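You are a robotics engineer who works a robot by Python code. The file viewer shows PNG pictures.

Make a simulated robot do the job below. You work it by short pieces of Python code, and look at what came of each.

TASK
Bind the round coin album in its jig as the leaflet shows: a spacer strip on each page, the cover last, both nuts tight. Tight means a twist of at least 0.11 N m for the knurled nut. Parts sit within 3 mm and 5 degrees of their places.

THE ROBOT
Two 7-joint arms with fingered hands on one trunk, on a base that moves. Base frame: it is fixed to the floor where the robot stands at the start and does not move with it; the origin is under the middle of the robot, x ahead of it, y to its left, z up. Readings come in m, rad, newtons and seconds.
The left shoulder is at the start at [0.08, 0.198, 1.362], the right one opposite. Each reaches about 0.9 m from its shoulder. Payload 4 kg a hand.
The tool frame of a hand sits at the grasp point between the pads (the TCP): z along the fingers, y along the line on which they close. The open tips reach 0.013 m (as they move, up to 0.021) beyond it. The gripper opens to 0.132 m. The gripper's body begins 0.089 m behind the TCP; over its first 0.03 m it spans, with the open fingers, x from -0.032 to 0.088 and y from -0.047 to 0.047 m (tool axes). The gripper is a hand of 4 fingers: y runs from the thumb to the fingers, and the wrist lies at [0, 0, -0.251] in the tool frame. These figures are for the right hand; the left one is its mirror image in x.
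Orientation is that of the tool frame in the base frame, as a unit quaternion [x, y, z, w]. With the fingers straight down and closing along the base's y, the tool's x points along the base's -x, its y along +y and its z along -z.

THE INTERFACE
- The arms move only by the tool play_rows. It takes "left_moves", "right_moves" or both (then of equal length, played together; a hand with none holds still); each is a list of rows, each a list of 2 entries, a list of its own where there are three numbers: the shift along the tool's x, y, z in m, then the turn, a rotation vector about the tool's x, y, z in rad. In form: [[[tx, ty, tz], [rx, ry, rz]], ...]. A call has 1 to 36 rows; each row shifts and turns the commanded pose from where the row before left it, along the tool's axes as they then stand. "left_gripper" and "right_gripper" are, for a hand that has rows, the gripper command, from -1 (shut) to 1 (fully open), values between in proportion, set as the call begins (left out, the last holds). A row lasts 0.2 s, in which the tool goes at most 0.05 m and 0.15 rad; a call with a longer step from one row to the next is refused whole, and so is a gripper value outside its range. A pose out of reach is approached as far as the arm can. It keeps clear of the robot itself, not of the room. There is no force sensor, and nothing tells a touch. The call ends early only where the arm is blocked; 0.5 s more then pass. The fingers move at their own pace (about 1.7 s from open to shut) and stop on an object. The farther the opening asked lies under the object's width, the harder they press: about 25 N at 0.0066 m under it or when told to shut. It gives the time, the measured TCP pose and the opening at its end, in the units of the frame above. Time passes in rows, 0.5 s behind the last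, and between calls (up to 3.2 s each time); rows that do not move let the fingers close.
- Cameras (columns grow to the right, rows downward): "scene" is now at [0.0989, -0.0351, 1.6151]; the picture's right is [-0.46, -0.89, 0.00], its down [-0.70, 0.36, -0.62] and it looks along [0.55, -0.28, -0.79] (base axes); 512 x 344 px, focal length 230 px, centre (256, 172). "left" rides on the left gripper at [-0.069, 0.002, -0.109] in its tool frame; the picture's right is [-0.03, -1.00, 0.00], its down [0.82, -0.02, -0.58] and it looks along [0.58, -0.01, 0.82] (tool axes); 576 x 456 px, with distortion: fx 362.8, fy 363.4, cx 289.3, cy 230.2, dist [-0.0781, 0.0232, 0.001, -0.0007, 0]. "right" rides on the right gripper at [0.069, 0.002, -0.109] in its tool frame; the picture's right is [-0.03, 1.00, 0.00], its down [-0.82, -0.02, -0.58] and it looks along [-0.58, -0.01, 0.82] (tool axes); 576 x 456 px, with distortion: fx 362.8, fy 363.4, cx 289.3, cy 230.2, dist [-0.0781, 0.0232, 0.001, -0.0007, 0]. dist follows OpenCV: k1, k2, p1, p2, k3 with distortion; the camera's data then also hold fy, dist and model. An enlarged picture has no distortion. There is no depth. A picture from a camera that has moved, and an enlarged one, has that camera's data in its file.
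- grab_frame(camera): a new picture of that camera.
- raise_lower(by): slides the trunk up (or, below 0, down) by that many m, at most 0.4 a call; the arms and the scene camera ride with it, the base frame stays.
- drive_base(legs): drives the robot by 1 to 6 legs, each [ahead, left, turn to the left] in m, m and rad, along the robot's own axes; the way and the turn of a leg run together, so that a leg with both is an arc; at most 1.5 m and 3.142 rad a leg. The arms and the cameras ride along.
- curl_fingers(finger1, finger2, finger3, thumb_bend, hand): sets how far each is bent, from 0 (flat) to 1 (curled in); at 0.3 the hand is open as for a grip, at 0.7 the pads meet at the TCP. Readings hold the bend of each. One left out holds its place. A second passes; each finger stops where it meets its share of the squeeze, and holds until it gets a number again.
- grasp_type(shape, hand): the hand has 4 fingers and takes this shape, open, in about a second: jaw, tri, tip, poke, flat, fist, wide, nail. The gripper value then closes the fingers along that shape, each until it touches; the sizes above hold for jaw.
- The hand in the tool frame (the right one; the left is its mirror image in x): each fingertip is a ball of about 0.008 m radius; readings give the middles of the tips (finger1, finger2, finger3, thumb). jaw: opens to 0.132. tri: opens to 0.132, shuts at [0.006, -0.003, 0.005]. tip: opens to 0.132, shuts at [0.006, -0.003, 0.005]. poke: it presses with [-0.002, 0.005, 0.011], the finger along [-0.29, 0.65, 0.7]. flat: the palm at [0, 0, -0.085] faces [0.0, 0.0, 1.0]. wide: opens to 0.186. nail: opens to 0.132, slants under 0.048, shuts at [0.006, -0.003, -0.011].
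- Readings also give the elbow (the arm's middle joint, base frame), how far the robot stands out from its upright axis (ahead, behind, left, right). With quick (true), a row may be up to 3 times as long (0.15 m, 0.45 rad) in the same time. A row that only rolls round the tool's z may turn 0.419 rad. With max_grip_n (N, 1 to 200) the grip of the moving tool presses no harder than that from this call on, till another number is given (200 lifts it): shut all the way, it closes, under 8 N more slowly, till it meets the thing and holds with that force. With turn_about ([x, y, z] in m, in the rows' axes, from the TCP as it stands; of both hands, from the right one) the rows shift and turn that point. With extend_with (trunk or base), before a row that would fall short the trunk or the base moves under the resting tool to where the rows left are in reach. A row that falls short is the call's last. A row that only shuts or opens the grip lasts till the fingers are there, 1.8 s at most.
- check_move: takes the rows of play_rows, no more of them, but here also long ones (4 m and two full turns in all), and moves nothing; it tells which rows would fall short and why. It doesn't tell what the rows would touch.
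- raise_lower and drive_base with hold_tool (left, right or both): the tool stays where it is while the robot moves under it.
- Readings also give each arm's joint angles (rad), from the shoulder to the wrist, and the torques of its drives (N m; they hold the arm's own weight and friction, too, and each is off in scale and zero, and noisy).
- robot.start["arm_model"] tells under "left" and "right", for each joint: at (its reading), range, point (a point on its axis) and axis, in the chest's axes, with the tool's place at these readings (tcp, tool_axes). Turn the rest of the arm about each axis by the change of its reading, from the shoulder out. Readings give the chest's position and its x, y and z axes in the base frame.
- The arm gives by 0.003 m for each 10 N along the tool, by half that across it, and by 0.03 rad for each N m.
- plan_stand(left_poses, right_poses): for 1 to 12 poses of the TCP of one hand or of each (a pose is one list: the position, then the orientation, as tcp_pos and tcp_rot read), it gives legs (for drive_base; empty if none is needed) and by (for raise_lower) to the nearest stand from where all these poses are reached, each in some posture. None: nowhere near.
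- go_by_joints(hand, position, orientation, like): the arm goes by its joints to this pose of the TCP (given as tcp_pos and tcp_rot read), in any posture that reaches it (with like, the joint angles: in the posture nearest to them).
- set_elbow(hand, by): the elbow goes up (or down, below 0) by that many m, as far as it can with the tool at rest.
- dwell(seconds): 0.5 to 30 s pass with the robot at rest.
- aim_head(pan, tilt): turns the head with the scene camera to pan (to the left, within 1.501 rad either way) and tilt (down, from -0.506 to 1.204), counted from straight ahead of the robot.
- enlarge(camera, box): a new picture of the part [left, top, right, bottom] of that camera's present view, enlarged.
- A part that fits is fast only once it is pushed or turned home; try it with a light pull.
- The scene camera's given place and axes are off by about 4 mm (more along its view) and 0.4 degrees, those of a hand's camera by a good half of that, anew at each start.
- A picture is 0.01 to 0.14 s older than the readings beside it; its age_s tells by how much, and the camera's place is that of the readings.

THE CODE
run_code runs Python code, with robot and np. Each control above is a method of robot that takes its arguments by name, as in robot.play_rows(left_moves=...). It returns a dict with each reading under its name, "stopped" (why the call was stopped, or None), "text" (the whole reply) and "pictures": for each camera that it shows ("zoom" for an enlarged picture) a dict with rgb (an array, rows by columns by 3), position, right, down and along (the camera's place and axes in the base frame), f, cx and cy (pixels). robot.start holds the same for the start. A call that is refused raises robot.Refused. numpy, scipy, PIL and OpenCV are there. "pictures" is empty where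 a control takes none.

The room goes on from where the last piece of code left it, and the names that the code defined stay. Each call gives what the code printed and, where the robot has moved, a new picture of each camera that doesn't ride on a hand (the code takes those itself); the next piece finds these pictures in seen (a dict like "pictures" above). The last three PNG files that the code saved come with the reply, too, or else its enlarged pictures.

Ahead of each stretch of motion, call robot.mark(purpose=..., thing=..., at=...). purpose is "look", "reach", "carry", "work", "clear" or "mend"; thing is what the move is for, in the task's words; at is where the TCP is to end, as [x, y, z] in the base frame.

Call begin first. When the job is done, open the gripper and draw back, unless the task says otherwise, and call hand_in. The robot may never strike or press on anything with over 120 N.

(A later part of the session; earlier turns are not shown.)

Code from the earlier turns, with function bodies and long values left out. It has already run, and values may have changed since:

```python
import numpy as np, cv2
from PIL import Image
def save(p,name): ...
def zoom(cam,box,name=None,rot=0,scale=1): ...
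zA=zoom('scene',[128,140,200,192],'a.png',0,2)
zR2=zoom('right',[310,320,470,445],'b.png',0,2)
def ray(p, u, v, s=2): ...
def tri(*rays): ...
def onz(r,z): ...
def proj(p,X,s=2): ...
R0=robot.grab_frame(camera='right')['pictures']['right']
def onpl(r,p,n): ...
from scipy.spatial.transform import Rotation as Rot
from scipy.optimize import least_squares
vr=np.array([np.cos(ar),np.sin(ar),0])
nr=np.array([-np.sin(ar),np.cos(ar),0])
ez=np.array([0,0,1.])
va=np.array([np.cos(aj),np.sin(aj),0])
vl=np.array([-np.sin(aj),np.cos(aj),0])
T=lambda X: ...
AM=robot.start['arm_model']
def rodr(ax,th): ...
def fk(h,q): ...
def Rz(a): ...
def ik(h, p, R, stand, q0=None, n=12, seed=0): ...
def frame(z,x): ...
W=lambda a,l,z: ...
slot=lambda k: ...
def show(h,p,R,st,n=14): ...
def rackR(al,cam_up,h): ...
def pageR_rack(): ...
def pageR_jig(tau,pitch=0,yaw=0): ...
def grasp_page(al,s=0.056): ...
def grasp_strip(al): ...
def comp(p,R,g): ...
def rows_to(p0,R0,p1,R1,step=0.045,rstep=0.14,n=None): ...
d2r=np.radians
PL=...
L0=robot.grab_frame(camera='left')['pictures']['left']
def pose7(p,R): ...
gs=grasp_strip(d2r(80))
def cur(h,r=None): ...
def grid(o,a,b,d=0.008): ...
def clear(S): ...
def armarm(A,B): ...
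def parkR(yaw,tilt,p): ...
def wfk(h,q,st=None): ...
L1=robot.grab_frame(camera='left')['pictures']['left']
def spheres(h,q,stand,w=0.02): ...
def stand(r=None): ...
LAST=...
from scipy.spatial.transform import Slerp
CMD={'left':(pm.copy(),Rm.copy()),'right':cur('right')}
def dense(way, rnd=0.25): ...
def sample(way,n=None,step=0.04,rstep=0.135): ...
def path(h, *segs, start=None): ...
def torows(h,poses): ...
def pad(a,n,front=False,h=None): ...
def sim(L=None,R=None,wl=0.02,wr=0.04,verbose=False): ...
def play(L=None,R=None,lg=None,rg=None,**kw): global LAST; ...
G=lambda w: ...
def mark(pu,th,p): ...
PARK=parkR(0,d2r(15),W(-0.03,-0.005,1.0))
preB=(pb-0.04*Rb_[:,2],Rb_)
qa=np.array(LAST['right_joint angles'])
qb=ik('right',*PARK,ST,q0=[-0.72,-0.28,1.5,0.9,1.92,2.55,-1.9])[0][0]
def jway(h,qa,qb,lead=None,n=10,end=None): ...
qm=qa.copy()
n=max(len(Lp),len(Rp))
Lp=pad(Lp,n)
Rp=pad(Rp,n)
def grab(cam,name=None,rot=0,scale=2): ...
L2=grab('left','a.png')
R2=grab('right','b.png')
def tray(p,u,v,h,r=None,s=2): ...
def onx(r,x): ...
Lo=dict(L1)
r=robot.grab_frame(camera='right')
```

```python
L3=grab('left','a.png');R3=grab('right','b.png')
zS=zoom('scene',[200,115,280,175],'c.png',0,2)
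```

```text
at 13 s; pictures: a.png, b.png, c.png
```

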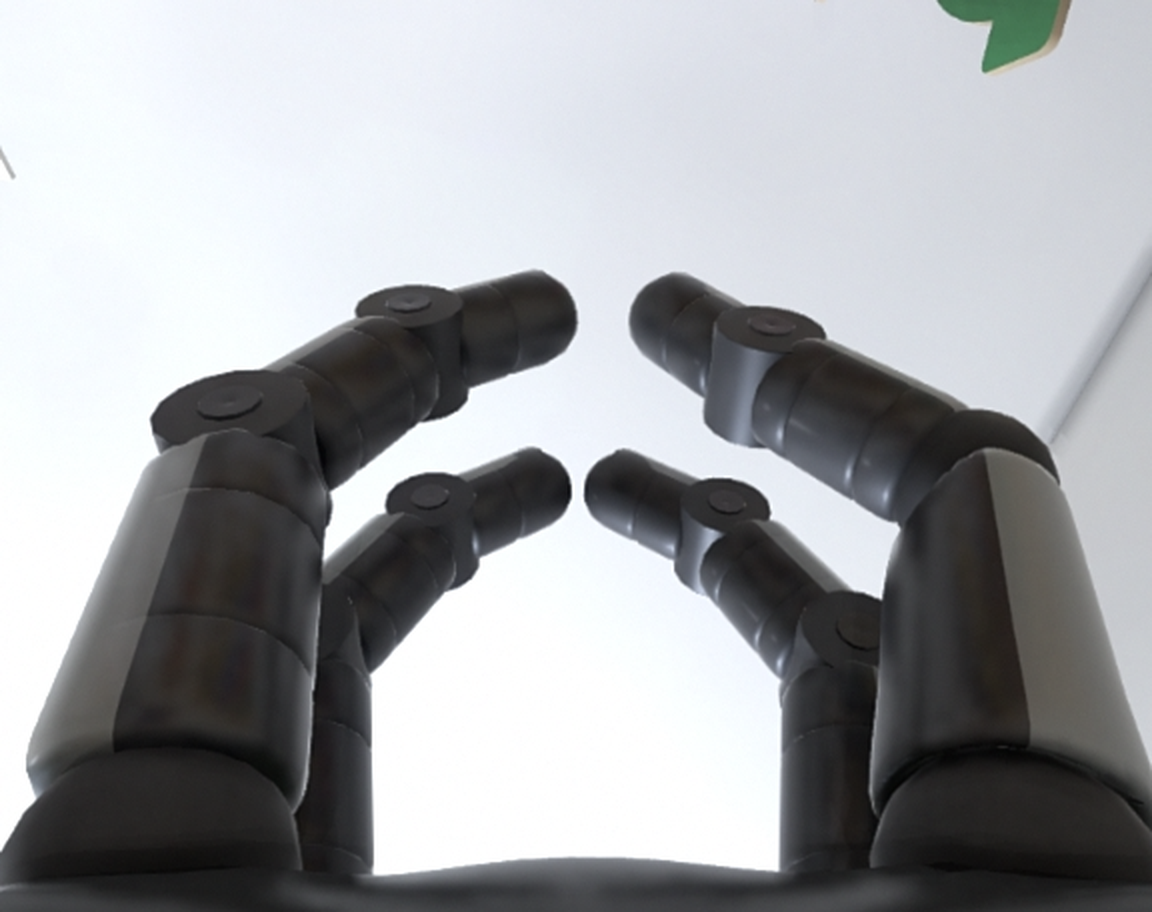

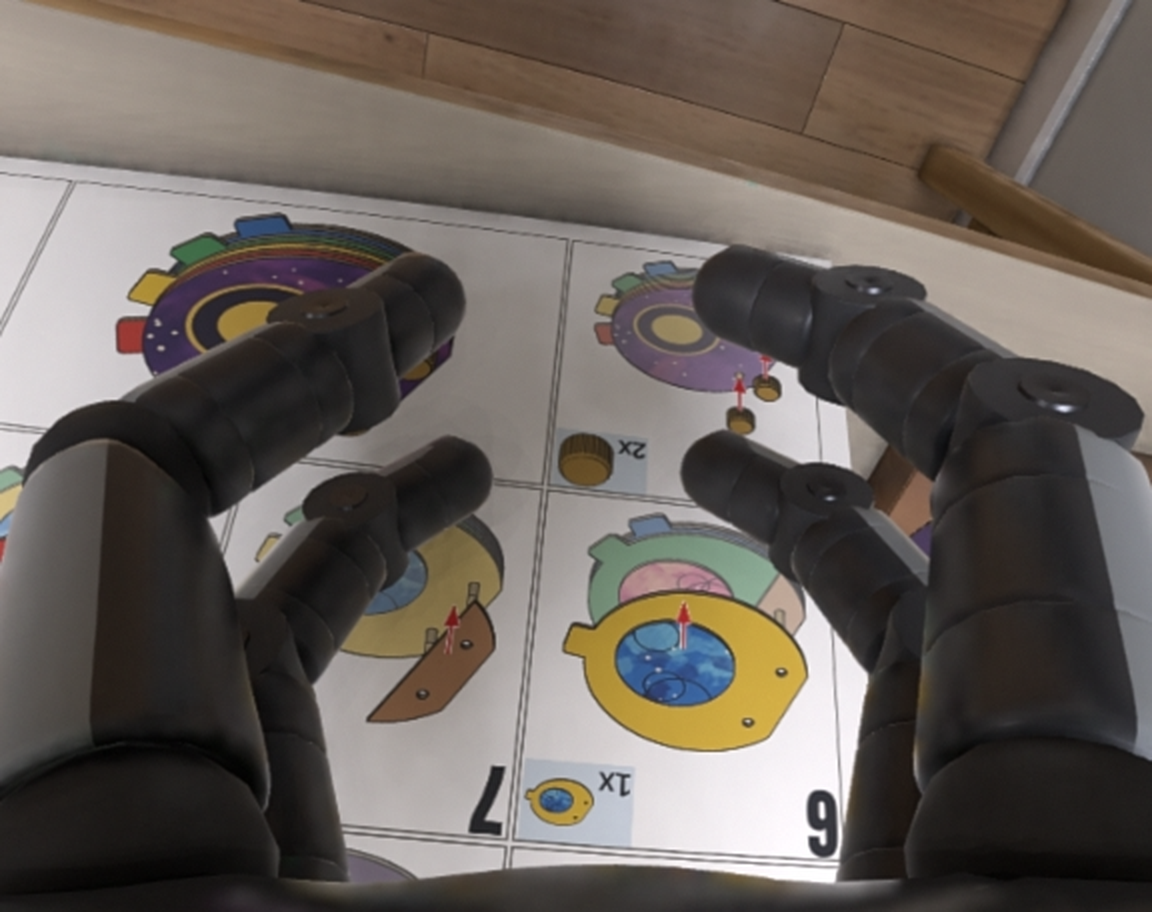

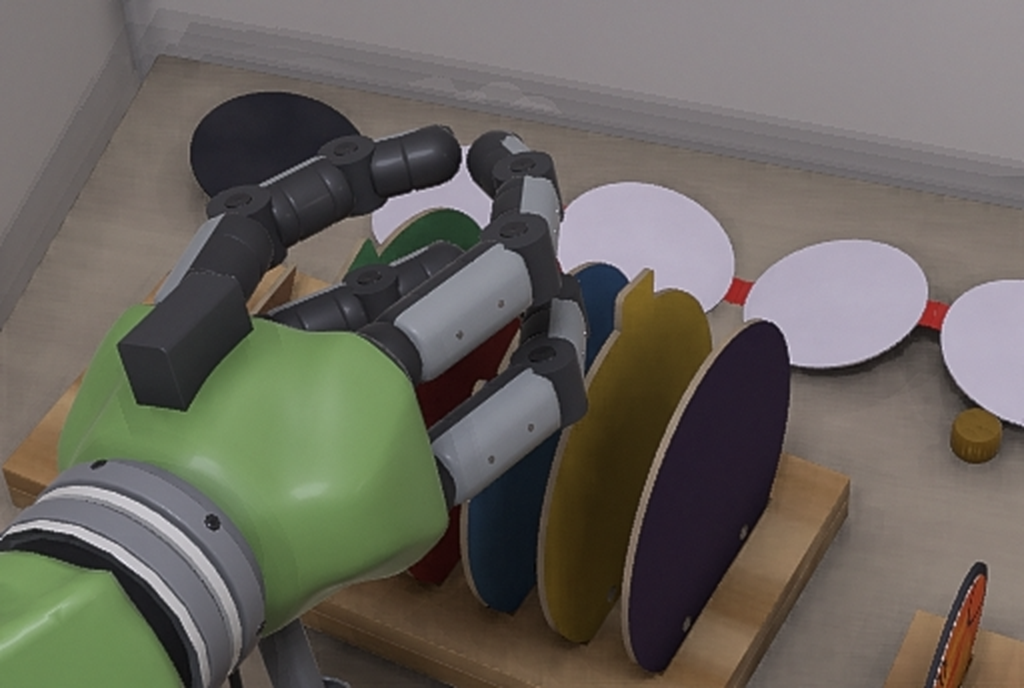

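```python
for nm,u,v,x in [('tip',531,318,-0.018),('DIP',408,303,-0.027),('PIP',230,402,-0.028),('tip2',533,485,0.018),('DIP2',430,496,0.009),('ttip',674,319,-0.018),('tDIP',772,324,-0.027),('tip3',622,487,0.018),('DIP3',726,501,0.009),('PIP3',862,628,0.008)]:
    print(nm,onx(tray(L3,u,v,'left'),x))
print('DIP radius',onx(tray(L3,355,303,'left'),-0.026),onx(tray(L3,461,303,'left'),-0.026))
print('PIP radius',onx(tray(L3,150,415,'left'),-0.027),onx(tray(L3,310,400,'left'),-0.027))
for nm,u,v,x in [('tip',740,293,0.018),('DIP',869,281,0.027),('PIP',1055,392,0.028),('ttip',418,300,0.018),('tip2',720,470,-0.018),('tip3',455,473,-0.018)]:
    print('R',nm,onx(tray(R3,u,v,'right'),x))
```

```text
tip [-0.018   0.0107  0.0026]
DIP [-0.027   0.027  -0.0131]
PIP [-0.028   0.0405 -0.0424]
tip2 [0.018  0.0108 0.0045]
DIP2 [ 0.009   0.0276 -0.011 ]
ttip [-0.018  -0.0131  0.0036]
tDIP [-0.027  -0.0234 -0.0173]
tip3 [ 0.018  -0.0066  0.0044]
DIP3 [ 0.009  -0.0232 -0.0108]
PIP3 [ 0.008  -0.0375 -0.0403]
DIP radius [-0.026   0.0352 -0.0111] [-0.026   0.02   -0.0105]
PIP radius [-0.027   0.049  -0.0436] [-0.027   0.0327 -0.04  ]
R tip [0.018  0.0306 0.0166]
R DIP [ 0.027  0.047 -0.001]
R PIP [ 0.028   0.0564 -0.0382]
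R ttip [ 0.018  -0.0287  0.0166]
R tip2 [-0.018   0.0291  0.011 ]
R tip3 [-0.018  -0.0255  0.0117]
at 13 s; pictures: none, as the robot has not moved
```

```python
def finger_pts(w):
    yt=w/2+0.008
    yd=np.interp(yt,[0.009,0.028,0.044,0.074],[0.0245,0.041,0.052,0.0685]);zd=np.interp(yt,[0.009,0.044,0.074],[-0.011,-0.016,-0.019])
    yp=np.interp(yt,[0.009,0.028,0.044,0.074],[0.038,0.05,0.055,0.0574]);zp=np.interp(yt,[0.009,0.044],[-0.042,-0.048])
    K=np.array([[yt,0.005,0.008],[yd,zd,0.0085],[yp,zp,0.0095],[0.035,-0.09,0.011]]);out=[K[0]]
    for a,b,n in((K[0],K[1],5),(K[1],K[2],5),(K[2],K[3],5)):out+=[a+(b-a)*i/n for i in range(1,n+1)]
    return np.array(out)
def handloc(h,w):
    sg=1 if h=='right' else -1
    loc=[(0,0,-0.16,0.04),(0,0,-0.135,0.045),(0,0,-0.11,0.048),(sg*0.069,0,-0.115,0.022),(sg*0.05,0,-0.13,0.02),(-sg*0.04,0,-0.11,0.018),(-sg*0.04,0,-0.13,0.018)]
    F=finger_pts(w)
    for x in(-0.018,0.018):
        for y in(-1,1): loc+=[(x,y*f[0],f[1],f[2]) for f in F]
    return np.array(loc)
def spheres(h,q,stand,w=0.02):
    t,R,pts,axs=fk(h,q);S=[]
    for i,j,r in ((1,2,0.055),(2,3,0.055),(3,4,0.05),(4,5,0.047),(5,6,0.05)):
        for s in np.linspace(0,1,6):S.append(np.r_[pts[i]*(1-s)+pts[j]*s,r])
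    loc=handloc(h,w);S=np.vstack([S,np.c_[t+loc[:,:3]@R.T,loc[:,3]]])
    Rb=Rz(stand[2]);S[:,:3]=(Rb@S[:,:3].T).T+np.array([stand[0],stand[1],stand[3]]);return S
def column(h,q):
    pts=fk(h,q)[2];P=np.vstack([pts[i]*(1-s)+pts[i+1]*s for i in (1,2,3,4) for s in np.linspace(0.2,1,5)])
    return round(float(np.hypot(np.maximum(P[:,0]+0.0,0),np.maximum(np.abs(P[:,1])-0.135,0)).min()-0.05),3)
ST=stand();print(ST,column('left',LAST['left_joint angles']))
def margins(h,p,R,st,q0):
    best=None;rg=np.array(AM[h]['range'])
    for e in ([0,0,0,0],[0,-0.3,0.6,-0.4],[0,0.3,-0.6,0.4]):
        s=ik(h,p,R,st,q0=np.array(q0)+np.r_[e,0,0,0])
        if s:
            q=s[0][0];m=min((q-rg[:,0]).min(),(rg[:,1]-q).min())
            if best is None or m>best[0]:best=(round(m,2),np.round(q,2),column(h,q))
    return best
def ho_page(c,psi,al,thx,pitch=0):
    Rp=Rz(psi-al)@pageR_jig(0);ax=Rz(psi)@vl;Rp=rodr(ax,pitch)@Rp;o=c-0.0413*Rp[:,0]
    gR=(np.array([0.0413,0,0.002]),frame(-ez,np.array([-np.sin(thx),np.cos(thx),0])))
    return comp(o,Rp,grasp_page(al)),comp(o,Rp,gR)
for a,l,z,psi in [(0.0,0.08,0.90,15),(0.03,0.10,0.90,20),(0.03,0.10,0.90,35),(0.03,0.06,0.92,10),(0.05,0.08,0.94,20),(0.0,0.13,0.90,35)]:
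    Lh,Rh=ho_page(W(a,l,z),d2r(psi),d2r(55),d2r(52))
    print((a,l,z,psi),'L',margins('left',*Lh,ST,[-0.6,-0.7,0.3,1.9,-1.6,-0.7,-1.0]),'\n      R',margins('right',*Rh,ST,[-0.7,0.3,1.0,0.6,2.2,2.4,-1.8]))
```

```text
(0.1309, 0.0149, -0.285, 1.2722) -0.002
(0.0, 0.08, 0.9, 15) L (np.float64(0.43), array([-0.87, -0.72,  0.31,  1.84, -1.29, -1.28, -1.06]), 0.051) 
      R (np.float64(0.5), array([-0.71,  0.32,  0.97,  0.57,  2.26,  2.37, -1.9 ]), 0.053)
(0.03, 0.1, 0.9, 20) L (np.float64(0.51), array([-0.74, -0.64,  0.34,  1.77, -1.29, -1.22, -1.12]), 0.05) 
      R (np.float64(0.44), array([-0.7 ,  0.53,  0.78,  0.48,  2.33,  2.25, -1.93]), 0.055)
(0.03, 0.1, 0.9, 35) L (np.float64(0.73), array([-0.86, -0.42,  0.35,  1.6 , -1.06, -1.7 , -1.01]), 0.051) 
      R (np.float64(0.41), array([-0.7 ,  0.62,  0.45,  0.83,  2.19,  2.45, -2.33]), 0.056)
(0.03, 0.06, 0.92, 10) L (np.float64(0.43), array([-0.73, -0.72,  0.36,  1.86, -1.36, -1.  , -1.21]), 0.05) 
      R (np.float64(0.46), array([-0.65,  0.38,  0.97,  0.53,  2.23,  2.4 , -1.91]), 0.054)
(0.05, 0.08, 0.94, 20) L (np.float64(0.53), array([-0.75, -0.62,  0.43,  1.8 , -1.21, -1.23, -1.28]), 0.05) 
      R (np.float64(0.38), array([-0.65,  0.56,  0.88,  0.41,  2.27,  2.35, -2.04]), 0.056)
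(0.0, 0.13, 0.9, 35) L (np.float64(0.61), array([-0.86, -0.54,  0.34,  1.71, -1.06, -1.71, -0.98]), 0.051) 
      R (np.float64(0.41), array([-0.78,  0.53,  0.81,  0.44,  2.35,  2.23, -2.1 ]), 0.054)
at 13 s; pictures: none, as the robot has not moved
```

```python
def pol(k,X):
    d=X-slot(k)-0.0413*ez;return round(np.degrees(np.arctan2(d[2],-d@vr)),1),round(float(np.hypot(d[2],d@vr)),4)
for nm,k,pts in [('blue',2,[(498,296),(498,369),(520,296),(518,370),(600,149),(540,480)]),('yellow',1,[(643,139),(620,170),(651,162),(626,207),(690,153),(607,350)]),('red',3,[(512,106),(484,113),(516,144),(486,153),(424,330)]),('green',4,[(333,190),(315,250),(351,206),(330,270),(420,140)]),('cover',0,[(780,157),(708,330),(835,230),(730,470)])]:
    print(nm,[pol(k,onpl(ray(zA,*u),slot(k)-0.001*nr,nr)) for u in pts])
```

```text
blue [(np.float64(58.4), 0.0838), (np.float64(43.4), 0.0819), (np.float64(60.3), 0.0691), (np.float64(41.6), 0.0685), (np.float64(127.4), 0.061), (np.float64(8.4), 0.0664)]
yellow [(np.float64(101.0), 0.0796), (np.float64(87.7), 0.0842), (np.float64(101.8), 0.0701), (np.float64(83.6), 0.0735), (np.float64(128.5), 0.0608), (np.float64(48.0), 0.0717)]
red [(np.float64(129.0), 0.0731), (np.float64(113.8), 0.0761), (np.float64(130.4), 0.0608), (np.float64(110.8), 0.0641), (np.float64(50.6), 0.0689)]
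green [(np.float64(80.6), 0.0814), (np.float64(66.2), 0.083), (np.float64(82.2), 0.0695), (np.float64(63.9), 0.0725), (np.float64(125.3), 0.0616)]
cover [(np.float64(129.5), 0.0607), (np.float64(54.1), 0.0671), (np.float64(-170.9), 0.0581), (np.float64(9.4), 0.059)]
at 13 s; pictures: none, as the robot has not moved
```

```python
def rimfit(k,obs,R=0.061):
    def model(x):
        Rp=rodr(vr,x[0])@pageR_rack();o=slot(k)+x[1]*nr+x[2]*vr+x[3]*ez
        t=np.linspace(-0.8,3.95,600);return o+0.0413*Rp[:,0]+R*(np.outer(np.cos(t),Rp[:,1])+np.outer(np.sin(t),Rp[:,0]))
    def res(x):
        M=model(x);e=[]
        for p,pts in obs:
            uv=proj(p,M)
            for q in pts:
                i=np.clip(np.argmin(np.linalg.norm(uv-q,axis=1)),1,598);t=uv[i+1]-uv[i-1];t/=np.linalg.norm(t);d=q-uv[i];e.append((t[0]*d[1]-t[1]*d[0])/2)
        return np.r_[e,x[1]/0.001,x[2]/0.002,x[3]/0.002]
    f=least_squares(res,[0,0,0,0],x_scale=[0.05,0.001,0.001,0.001]);return f.x,f.fun
OB={0:[(zA,[(704,330),(716,225),(712,420),(737,500),(780,157)]),(zR2,[(755,650),(738,510),(700,415),(735,780)])],
1:[(zA,[(601,350),(606,260),(611,450),(640,505),(690,153)]),(zR2,[(877,660),(858,540),(810,450),(866,800)])],
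2:[(zA,[(517,260),(516,400),(535,480),(560,170),(600,149)]),(zR2,[(900,490),(945,560)])],
3:[(zA,[(419,340),(430,235),(432,440),(455,495),(465,168)])],
4:[(zA,[(324,320),(335,420),(362,480),(375,162),(420,140)])]}
for k,o in OB.items():
    x,f=rimfit(k,o);print(k,'lean deg',round(np.degrees(x[0]),1),x[1:]*1e3,np.round(f,1))
```

```text
0 lean deg -2.4 [-1.8941 -2.2854  1.792 ] [-0.7  2.  -2.5 -2.8 -0.7  0.5  0.2  1.2  0.5 -1.9 -1.1  0.9]
1 lean deg -3.1 [ 0.3695 -2.1642  1.0007] [-1.   0.6  0.8 -1.1  0.4 -0.5  1.5 -0.  -0.1  0.4 -1.1  0.5]
2 lean deg -3.4 [ 0.1257  0.4331 -1.4834] [ 0.4 -0.2  2.5 -1.5 -0.5 -2.5  0.6  0.1  0.2 -0.7]
3 lean deg -2.6 [ 0.4426 -1.7892 -0.0965] [-1.   0.6 -0.3  1.1  0.2  0.4 -0.9 -0. ]
4 lean deg -3.1 [ 0.1859 -0.9476 -0.2308] [-0.1  0.3  0.1 -0.1  0.1  0.2 -0.5 -0.1]
at 13 s; pictures: none, as the robot has not moved
```

```python
def rackP(lean): return rodr(vr,d2r(lean))@pageR_rack()
ST=stand();ST2=(ST[0]+0.05*np.sin(0.285),ST[1]+0.05*np.cos(0.285),ST[2],ST[3])
gB=grasp_page(d2r(57),0.058);pB,RB=comp(slot(2),rackP(-3.2),gB);preB=(pB-0.03*RB[:,2],RB)
gG=grasp_page(d2r(70),0.058);pG,RG=comp(slot(4),rackP(-3),gG)
Lh,Rh=ho_page(W(0.01,0.10,0.915),d2r(20),d2r(57),d2r(52))
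for st in (ST,ST2):
    print(st)
    for nm,P_ in (('preB',preB),('B',(pB,RB)),('preG',(pG-0.03*RG[:,2],RG)),('s8',PL['s8']),('s7',comp(slot(7),pageR_rack(),gs))):
        print(' ',nm,margins('left',*P_,st,[0.1,-0.2,1.2,0.7,0.7,-1.5,-1.6]))
    print('  ho',margins('left',*Lh,st,[-0.6,-0.7,0.3,1.9,-1.6,-0.7,-1.0]),margins('right',*Rh,st,[-0.7,0.3,1.0,0.6,2.2,2.4,-1.8]))
    print('  Rjig',margins('right',W(0,0,0.83),frame(-ez,Rz(d2r(55))@va),st,[-0.7,0.3,1.0,0.6,2.2,2.4,-2.5]),margins('right',*PARK,st,[-0.7,0.3,1.0,0.6,2.2,2.4,-2]))
```

```text
(0.1309, 0.0149, -0.285, 1.2722)
  preB (np.float64(0.77), array([ 0.11, -0.07,  0.89,  1.28,  0.86, -1.91, -1.23]), 0.041)
  B (np.float64(0.84), array([ 0.09, -0.02,  0.82,  1.23,  0.8 , -1.81, -1.29]), 0.048)
  preG (np.float64(0.71), array([ 0.17,  0.28,  0.84,  0.91,  0.94, -2.15, -1.18]), 0.059)
  s8 (np.float64(0.62), array([ 0.32,  0.56,  0.47,  0.65,  0.68, -1.86, -1.55]), 0.068)
  s7 (np.float64(0.68), array([ 0.27,  0.47,  0.53,  0.71,  0.7 , -1.9 , -1.48]), 0.065)
  ho (np.float64(0.45), array([-0.81, -0.71,  0.35,  1.85, -1.24, -1.31, -1.12]), 0.051) (np.float64(0.46), array([-0.73,  0.45,  0.9 ,  0.5 ,  2.27,  2.34, -1.93]), 0.054)
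  Rjig (np.float64(0.33), array([-0.59, -0.02,  1.3 ,  0.37,  2.46,  2.03, -2.57]), 0.05) (np.float64(0.11), array([-0.72, -0.26,  1.55,  0.89,  1.87,  2.62, -1.97]), 0.049)
(np.float64(0.1449578725647647), np.float64(0.06288308263287005), -0.285, 1.2722)
  preB (np.float64(0.76), array([-0.01, -0.08,  0.9 ,  1.29,  0.78, -1.89, -1.15]), 0.04)
  B (np.float64(0.84), array([-0.02, -0.03,  0.82,  1.24,  0.73, -1.78, -1.2 ]), 0.047)
  preG (np.float64(0.72), array([ 0.07,  0.25,  0.86,  0.93,  0.9 , -2.14, -1.09]), 0.058)
  s8 (np.float64(0.67), array([ 0.23,  0.47,  0.53,  0.71,  0.69, -1.89, -1.44]), 0.065)
  s7 (np.float64(0.72), array([ 0.18,  0.4 ,  0.58,  0.76,  0.7 , -1.93, -1.38]), 0.063)
  ho (np.float64(0.56), array([-0.98, -0.59,  0.37,  1.76, -1.14, -1.52, -1.09]), 0.051) (np.float64(0.44), array([-0.65,  0.26,  1.08,  0.55,  2.22,  2.42, -2.05]), 0.053)
  Rjig (np.float64(0.21), array([-0.5 , -0.11,  1.12,  0.78,  2.33,  2.26, -2.8 ]), 0.045) (np.float64(0.03), array([-0.62, -0.42,  1.62,  1.  ,  1.87,  2.64, -2.08]), 0.046)
at 13 s; pictures: none, as the robot has not moved
```

```python
def sim(L=None,R=None,wl=0.01,wr=0.04,verbose=False):
    st=stand();q={h:np.array(LAST[h+'_joint angles']) for h in('left','right')};n=len(L or R);worst={}
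    for i in range(n):
        for h,ps in(('left',L),('right',R)):
            if ps:
                s=ik(h,*ps[i],st,q0=q[h])
                if s:q[h]=s[0][0]
                else:print('no ik',h,i)
        SL=spheres('left',q['left'],st,wl);SR=spheres('right',q['right'],st,wr)
        d={'arms':armarm(SL,SR)}
        if L:d.update({'L'+k:v for k,v in clear(SL).items()});d['Lcol']=column('left',q['left'])
        if R:d.update({'R'+k:v for k,v in clear(SR).items()});d['Rcol']=column('right',q['right'])
        if verbose:print(i,d)
        for k,v in d.items():
            if k not in worst or v<worst[k][0]:worst[k]=(v,i)
    print('clear',{k:v for k,v in worst.items() if v[0]<0.06});print('q',q)
    kw={}
    if L:kw['left_moves']=torows('left',L)[:36]
    if R:kw['right_moves']=torows('right',R)[:36]
    print(n,'rows;',robot.check_move(**kw)['text'].split('\n')[0][:400])
qa=np.array(LAST['right_joint angles'])
qb=ik('right',*PARK,ST,q0=[-0.72,-0.28,1.5,0.9,1.92,2.55,-1.9])[0][0]
qm=qa.copy();qm[0]=-0.72;qm[6]=-0.35;qm[5]=2.72;qm[1]=-0.92;qm[3]=1.42;qm[2]=1.6
Rp=path('right',(jway('right',qa,qm,n=5)+jway('right',qm,qb,n=6,end=PARK),0.045,0.145))
Lp=path('left',([preB],0.03,0.12))
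n=max(len(Lp),len(Rp));Lp=pad(Lp,n);Rp=pad(Rp,n)
sim(Lp,Rp,wl=0.01,wr=0.05)
```

```text
clear {'Lpages': (0.017, 7), 'Lcol': (-0.005, 0), 'Rleaf': (0.044, 4), 'Rcol': (0.03, 0)}
q {'left': array([ 0.1109, -0.2691,  1.3315,  0.8908,  0.7655, -1.7135, -1.3643]), 'right': array([-0.7225, -0.3029,  1.6581,  0.7743,  1.9553,  2.5106, -1.8777])}
20 rows; every row is in reach
at 13 s; pictures: scene
```

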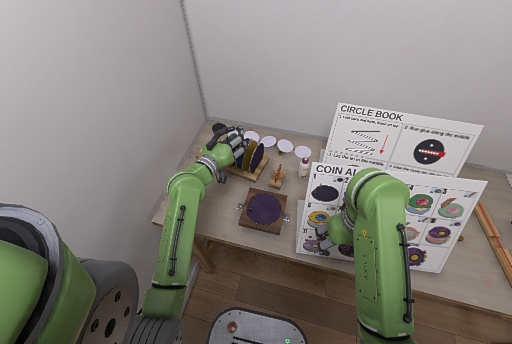

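```python
p_,R_=CMD['left'];Rm_=Slerp([0,1],Rot.from_matrix([R_,RB]))(0.25).as_matrix()
Lp=path('left',([(p_+0.035*va-0.012*vl-0.012*ez,Rm_),preB],0.025,0.11))
n=max(len(Lp),len(Rp));Lp=pad(Lp,n);Rp=pad(Rp,n)
sim(Lp,Rp,wl=0.01,wr=0.05)
mark('reach','blue page',preB[0])
r=play(Lp,Rp)
print(r['left_fingertips'],r['left_bend'],r['right_fingertips'],r['right_bend'])
L4=grab('left','a.png');R4=grab('right','b.png');rd4=r
zS=zoom('scene',[200,120,290,190],'c.png',0,2)
```

```text
clear {'Lpages': (0.017, 7), 'Lcol': (0.0, 0), 'Rleaf': (0.044, 4), 'Rcol': (0.03, 0)}
q {'left': array([ 0.1109, -0.2747,  1.346 ,  0.876 ,  0.7625, -1.706 , -1.369 ]), 'right': array([-0.7225, -0.3029,  1.6581,  0.7743,  1.9553,  2.5106, -1.8777])}
20 rows; every row is in reach
left T [0.1416 0.1378 0.9297] err mm [-0.3 -0.5 -0.7] deg [-0.15 -0.19  0.47] w 0.0101 q [0.103, -0.29, 1.395, 0.848, 0.756, -1.702, -1.358]
right T [-0.0326 -0.0032  1.0012] err mm [-1.8  2.5  1.2] deg [-0.16 -0.    0.14] w 0.0398 q [-0.721, -0.265, 1.602, 0.845, 1.857, 2.625, -1.983]
t 17.8 chest [0.1315, 0.0169, 1.264]
[[-0.0177, 0.0128, 0.0049], [0.0173, 0.0131, 0.0052], [0.0178, -0.013, 0.0056], [-0.0176, -0.0128, 0.0047]] [0.67, 0.67, 0.67, 0.67] [[0.0187, 0.0278, 0.0053], [-0.0181, 0.0279, 0.0062], [-0.0177, -0.0281, 0.0054], [0.0179, -0.0284, 0.005]] [0.58, 0.58, 0.58, 0.58]
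at 18 s; pictures: scene, a.png, b.png, c.png
```

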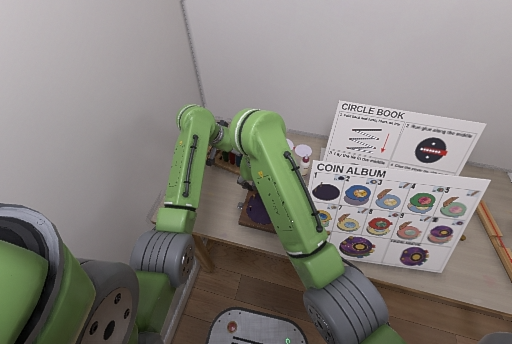

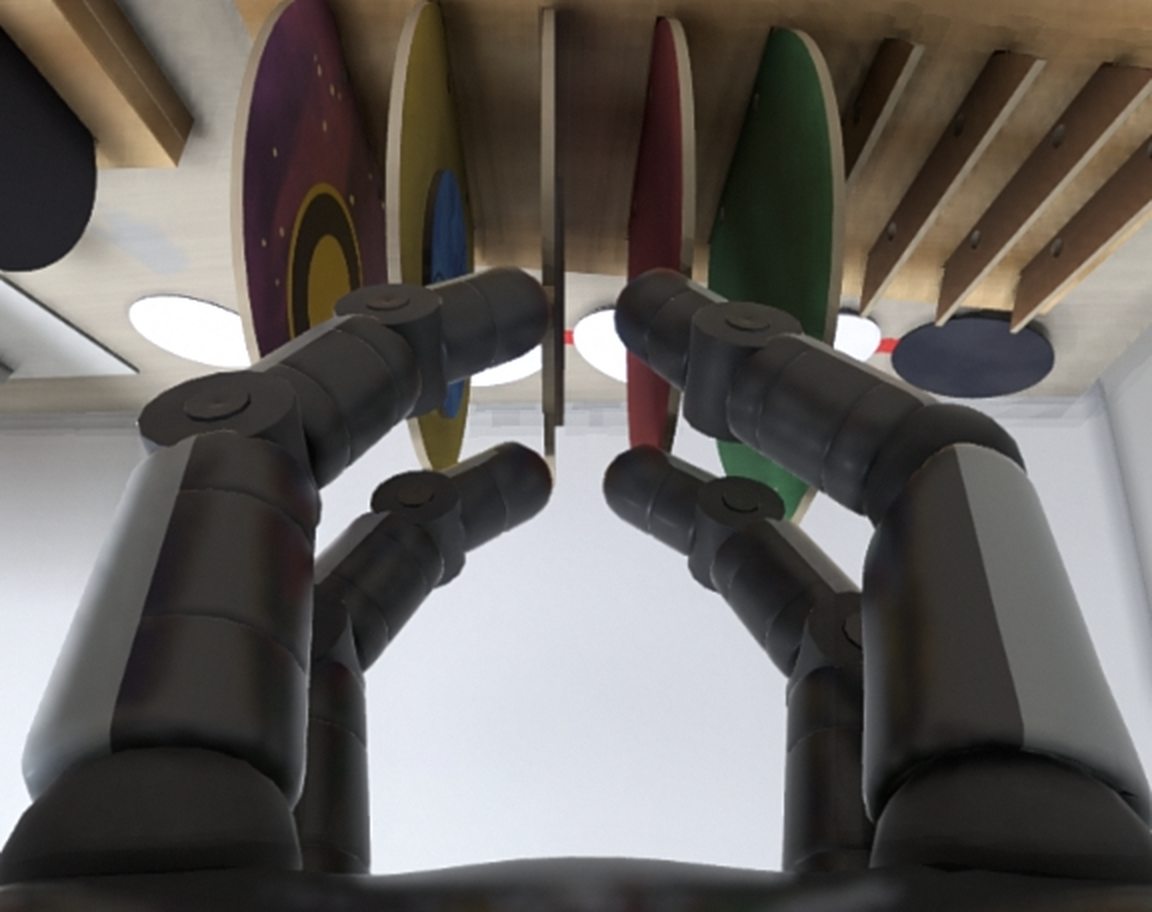

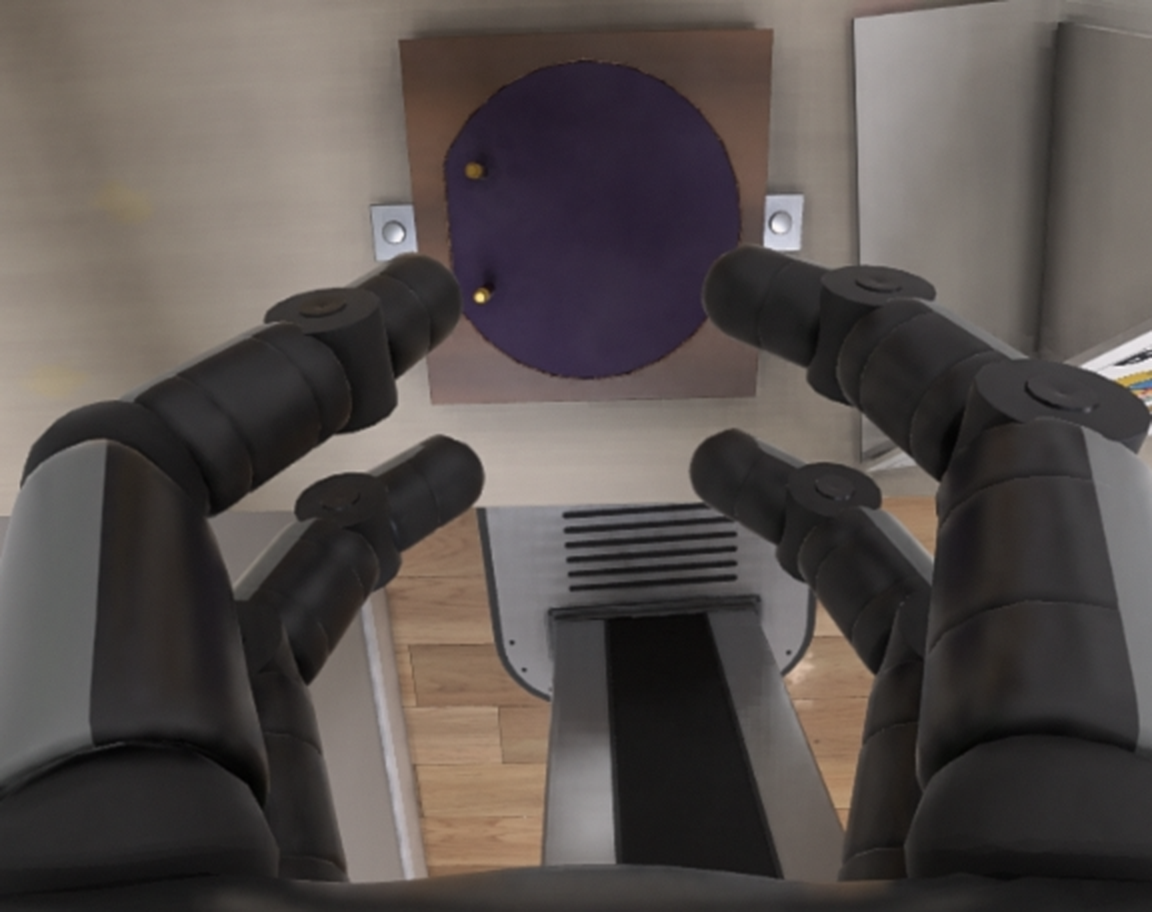

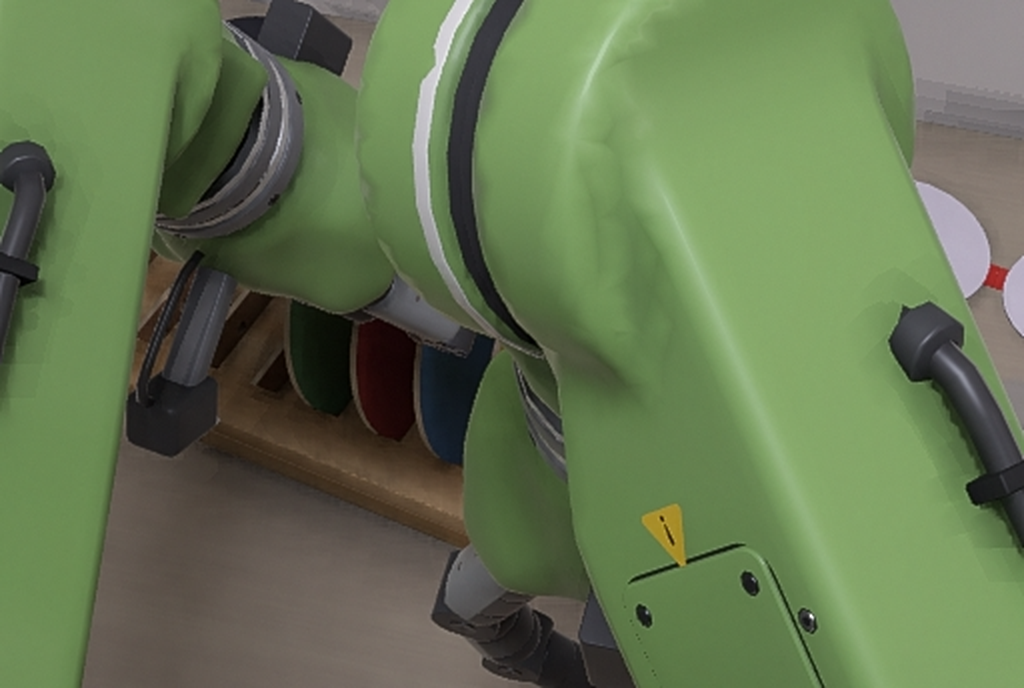

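```python
zoom('scene',[305,160,495,275],'a.png',0,2)
zP4=zoom('right',[190,10,390,205],'b.png',0,2)
zL4=zoom('left',[190,0,430,200],'c.png',0,2)
for z in (zP4,zL4): print({k:v for k,v in z.items() if k!='rgb'})
```

```text
{'position': array([ 0.6111, -0.0601,  1.1234]), 'right': array([-0.3504, -0.9366, -0.0056]), 'down': array([-0.8782,  0.3265,  0.3494]), 'along': array([-0.3254,  0.1273, -0.937 ]), 'f': 814.2, 'cx': 285.8, 'cy': 510.8, 'age_s': 0.09}
{'position': array([0.6829, 0.0893, 0.9856]), 'right': array([ 0.4854,  0.8715, -0.0698]), 'down': array([ 0.3516, -0.1215,  0.9282]), 'along': array([ 0.8004, -0.4752, -0.3654]), 'f': 786.9, 'cx': 240.1, 'cy': 519.7, 'age_s': 0.1}
at 18 s; pictures: a.png, b.png, c.png
```

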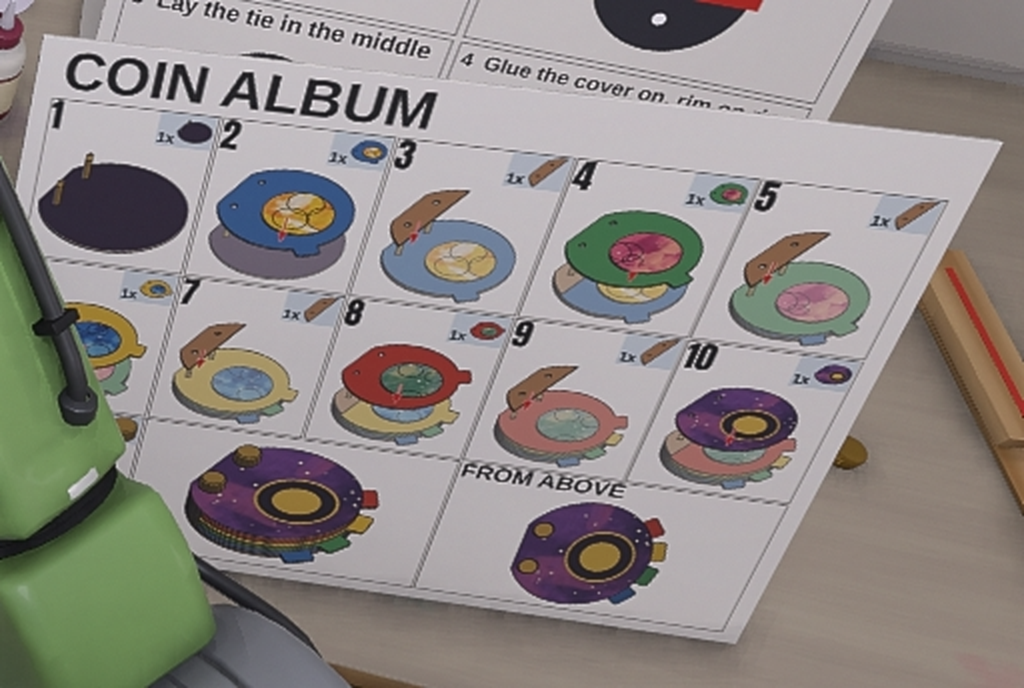

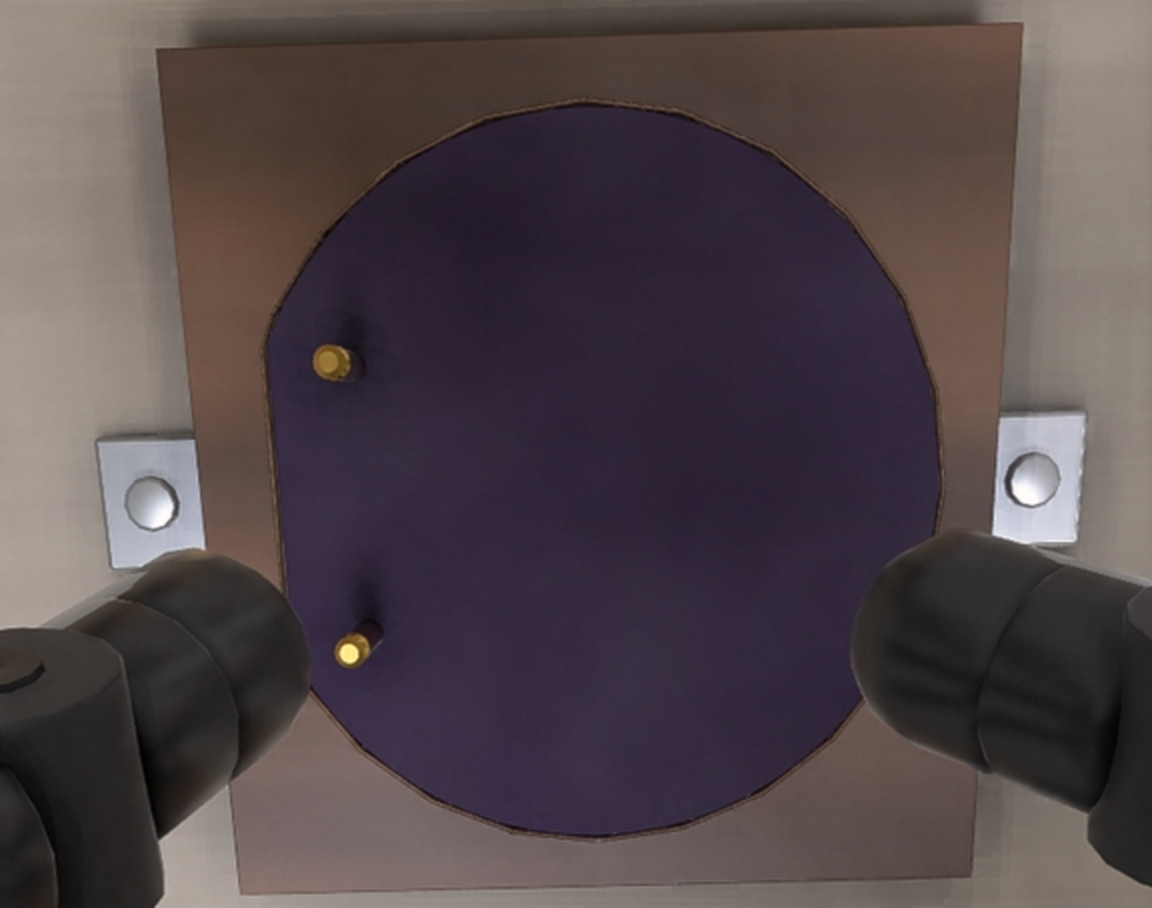

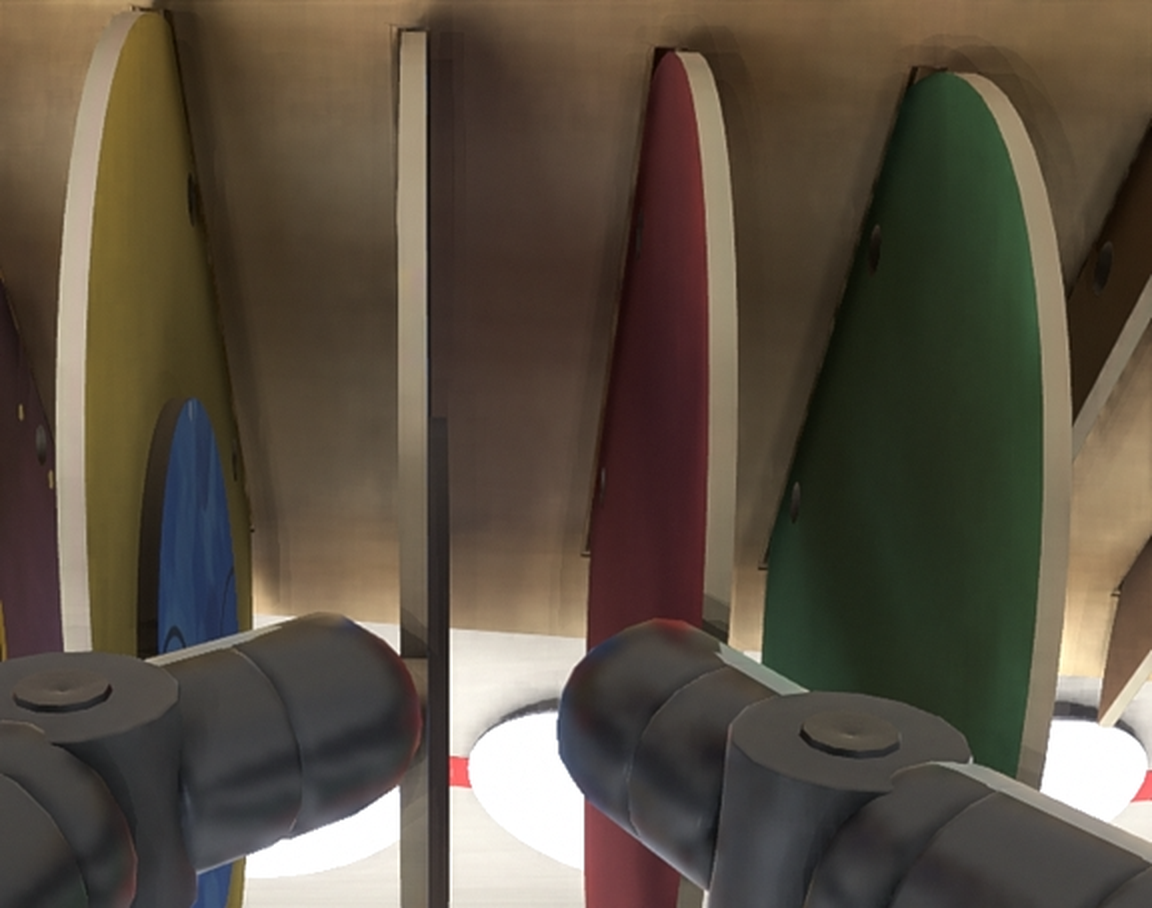

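```python
NOM={'right':(np.array([0.069,0.002,-0.109]),None),'left':(np.array([-0.069,0.002,-0.109]),None)}
def camR(p):
    M=np.stack([p['right'],p['down'],p['along']],1);U,_,Vt=np.linalg.svd(M);return U@Vt
def mount(p,h,r):
    tp,tR=cur(h,r);return tR.T@(np.array(p['position'])-tp),tR.T@camR(p)
print(mount(L4,'left',rd4),mount(R4,'right',rd4),mount(R0,'right',robot.start),mount(L0,'left',robot.start))
zt1=zoom('right',[170,105,420,275],'a.png',0,2)
zt2=zoom('left',[215,115,375,275],'b.png',0,2)
zt3=zoom('left',[400,0,576,180],'c.png',0,2)
```

```text
(array([-0.0683,  0.0029, -0.1115]), array([[-0.0252,  0.8154,  0.5784],
       [-0.9997, -0.0202, -0.015 ],
       [-0.0005, -0.5785,  0.8156]])) (array([ 0.0699,  0.001 , -0.1078]), array([[-0.0266, -0.8138, -0.5805],
       [ 0.9996, -0.0209, -0.0166],
       [ 0.0014, -0.5807,  0.8141]])) (array([ 0.0695,  0.0008, -0.109 ]), array([[-0.0254, -0.8163, -0.5771],
       [ 0.9997, -0.0205, -0.0151],
       [ 0.0005, -0.5773,  0.8165]])) (array([-0.0702,  0.0008, -0.1094]), array([[-0.0256,  0.8166,  0.5766],
       [-0.9997, -0.0208, -0.015 ],
       [-0.0003, -0.5768,  0.8169]]))
at 18 s; pictures: a.png, b.png, c.png
```

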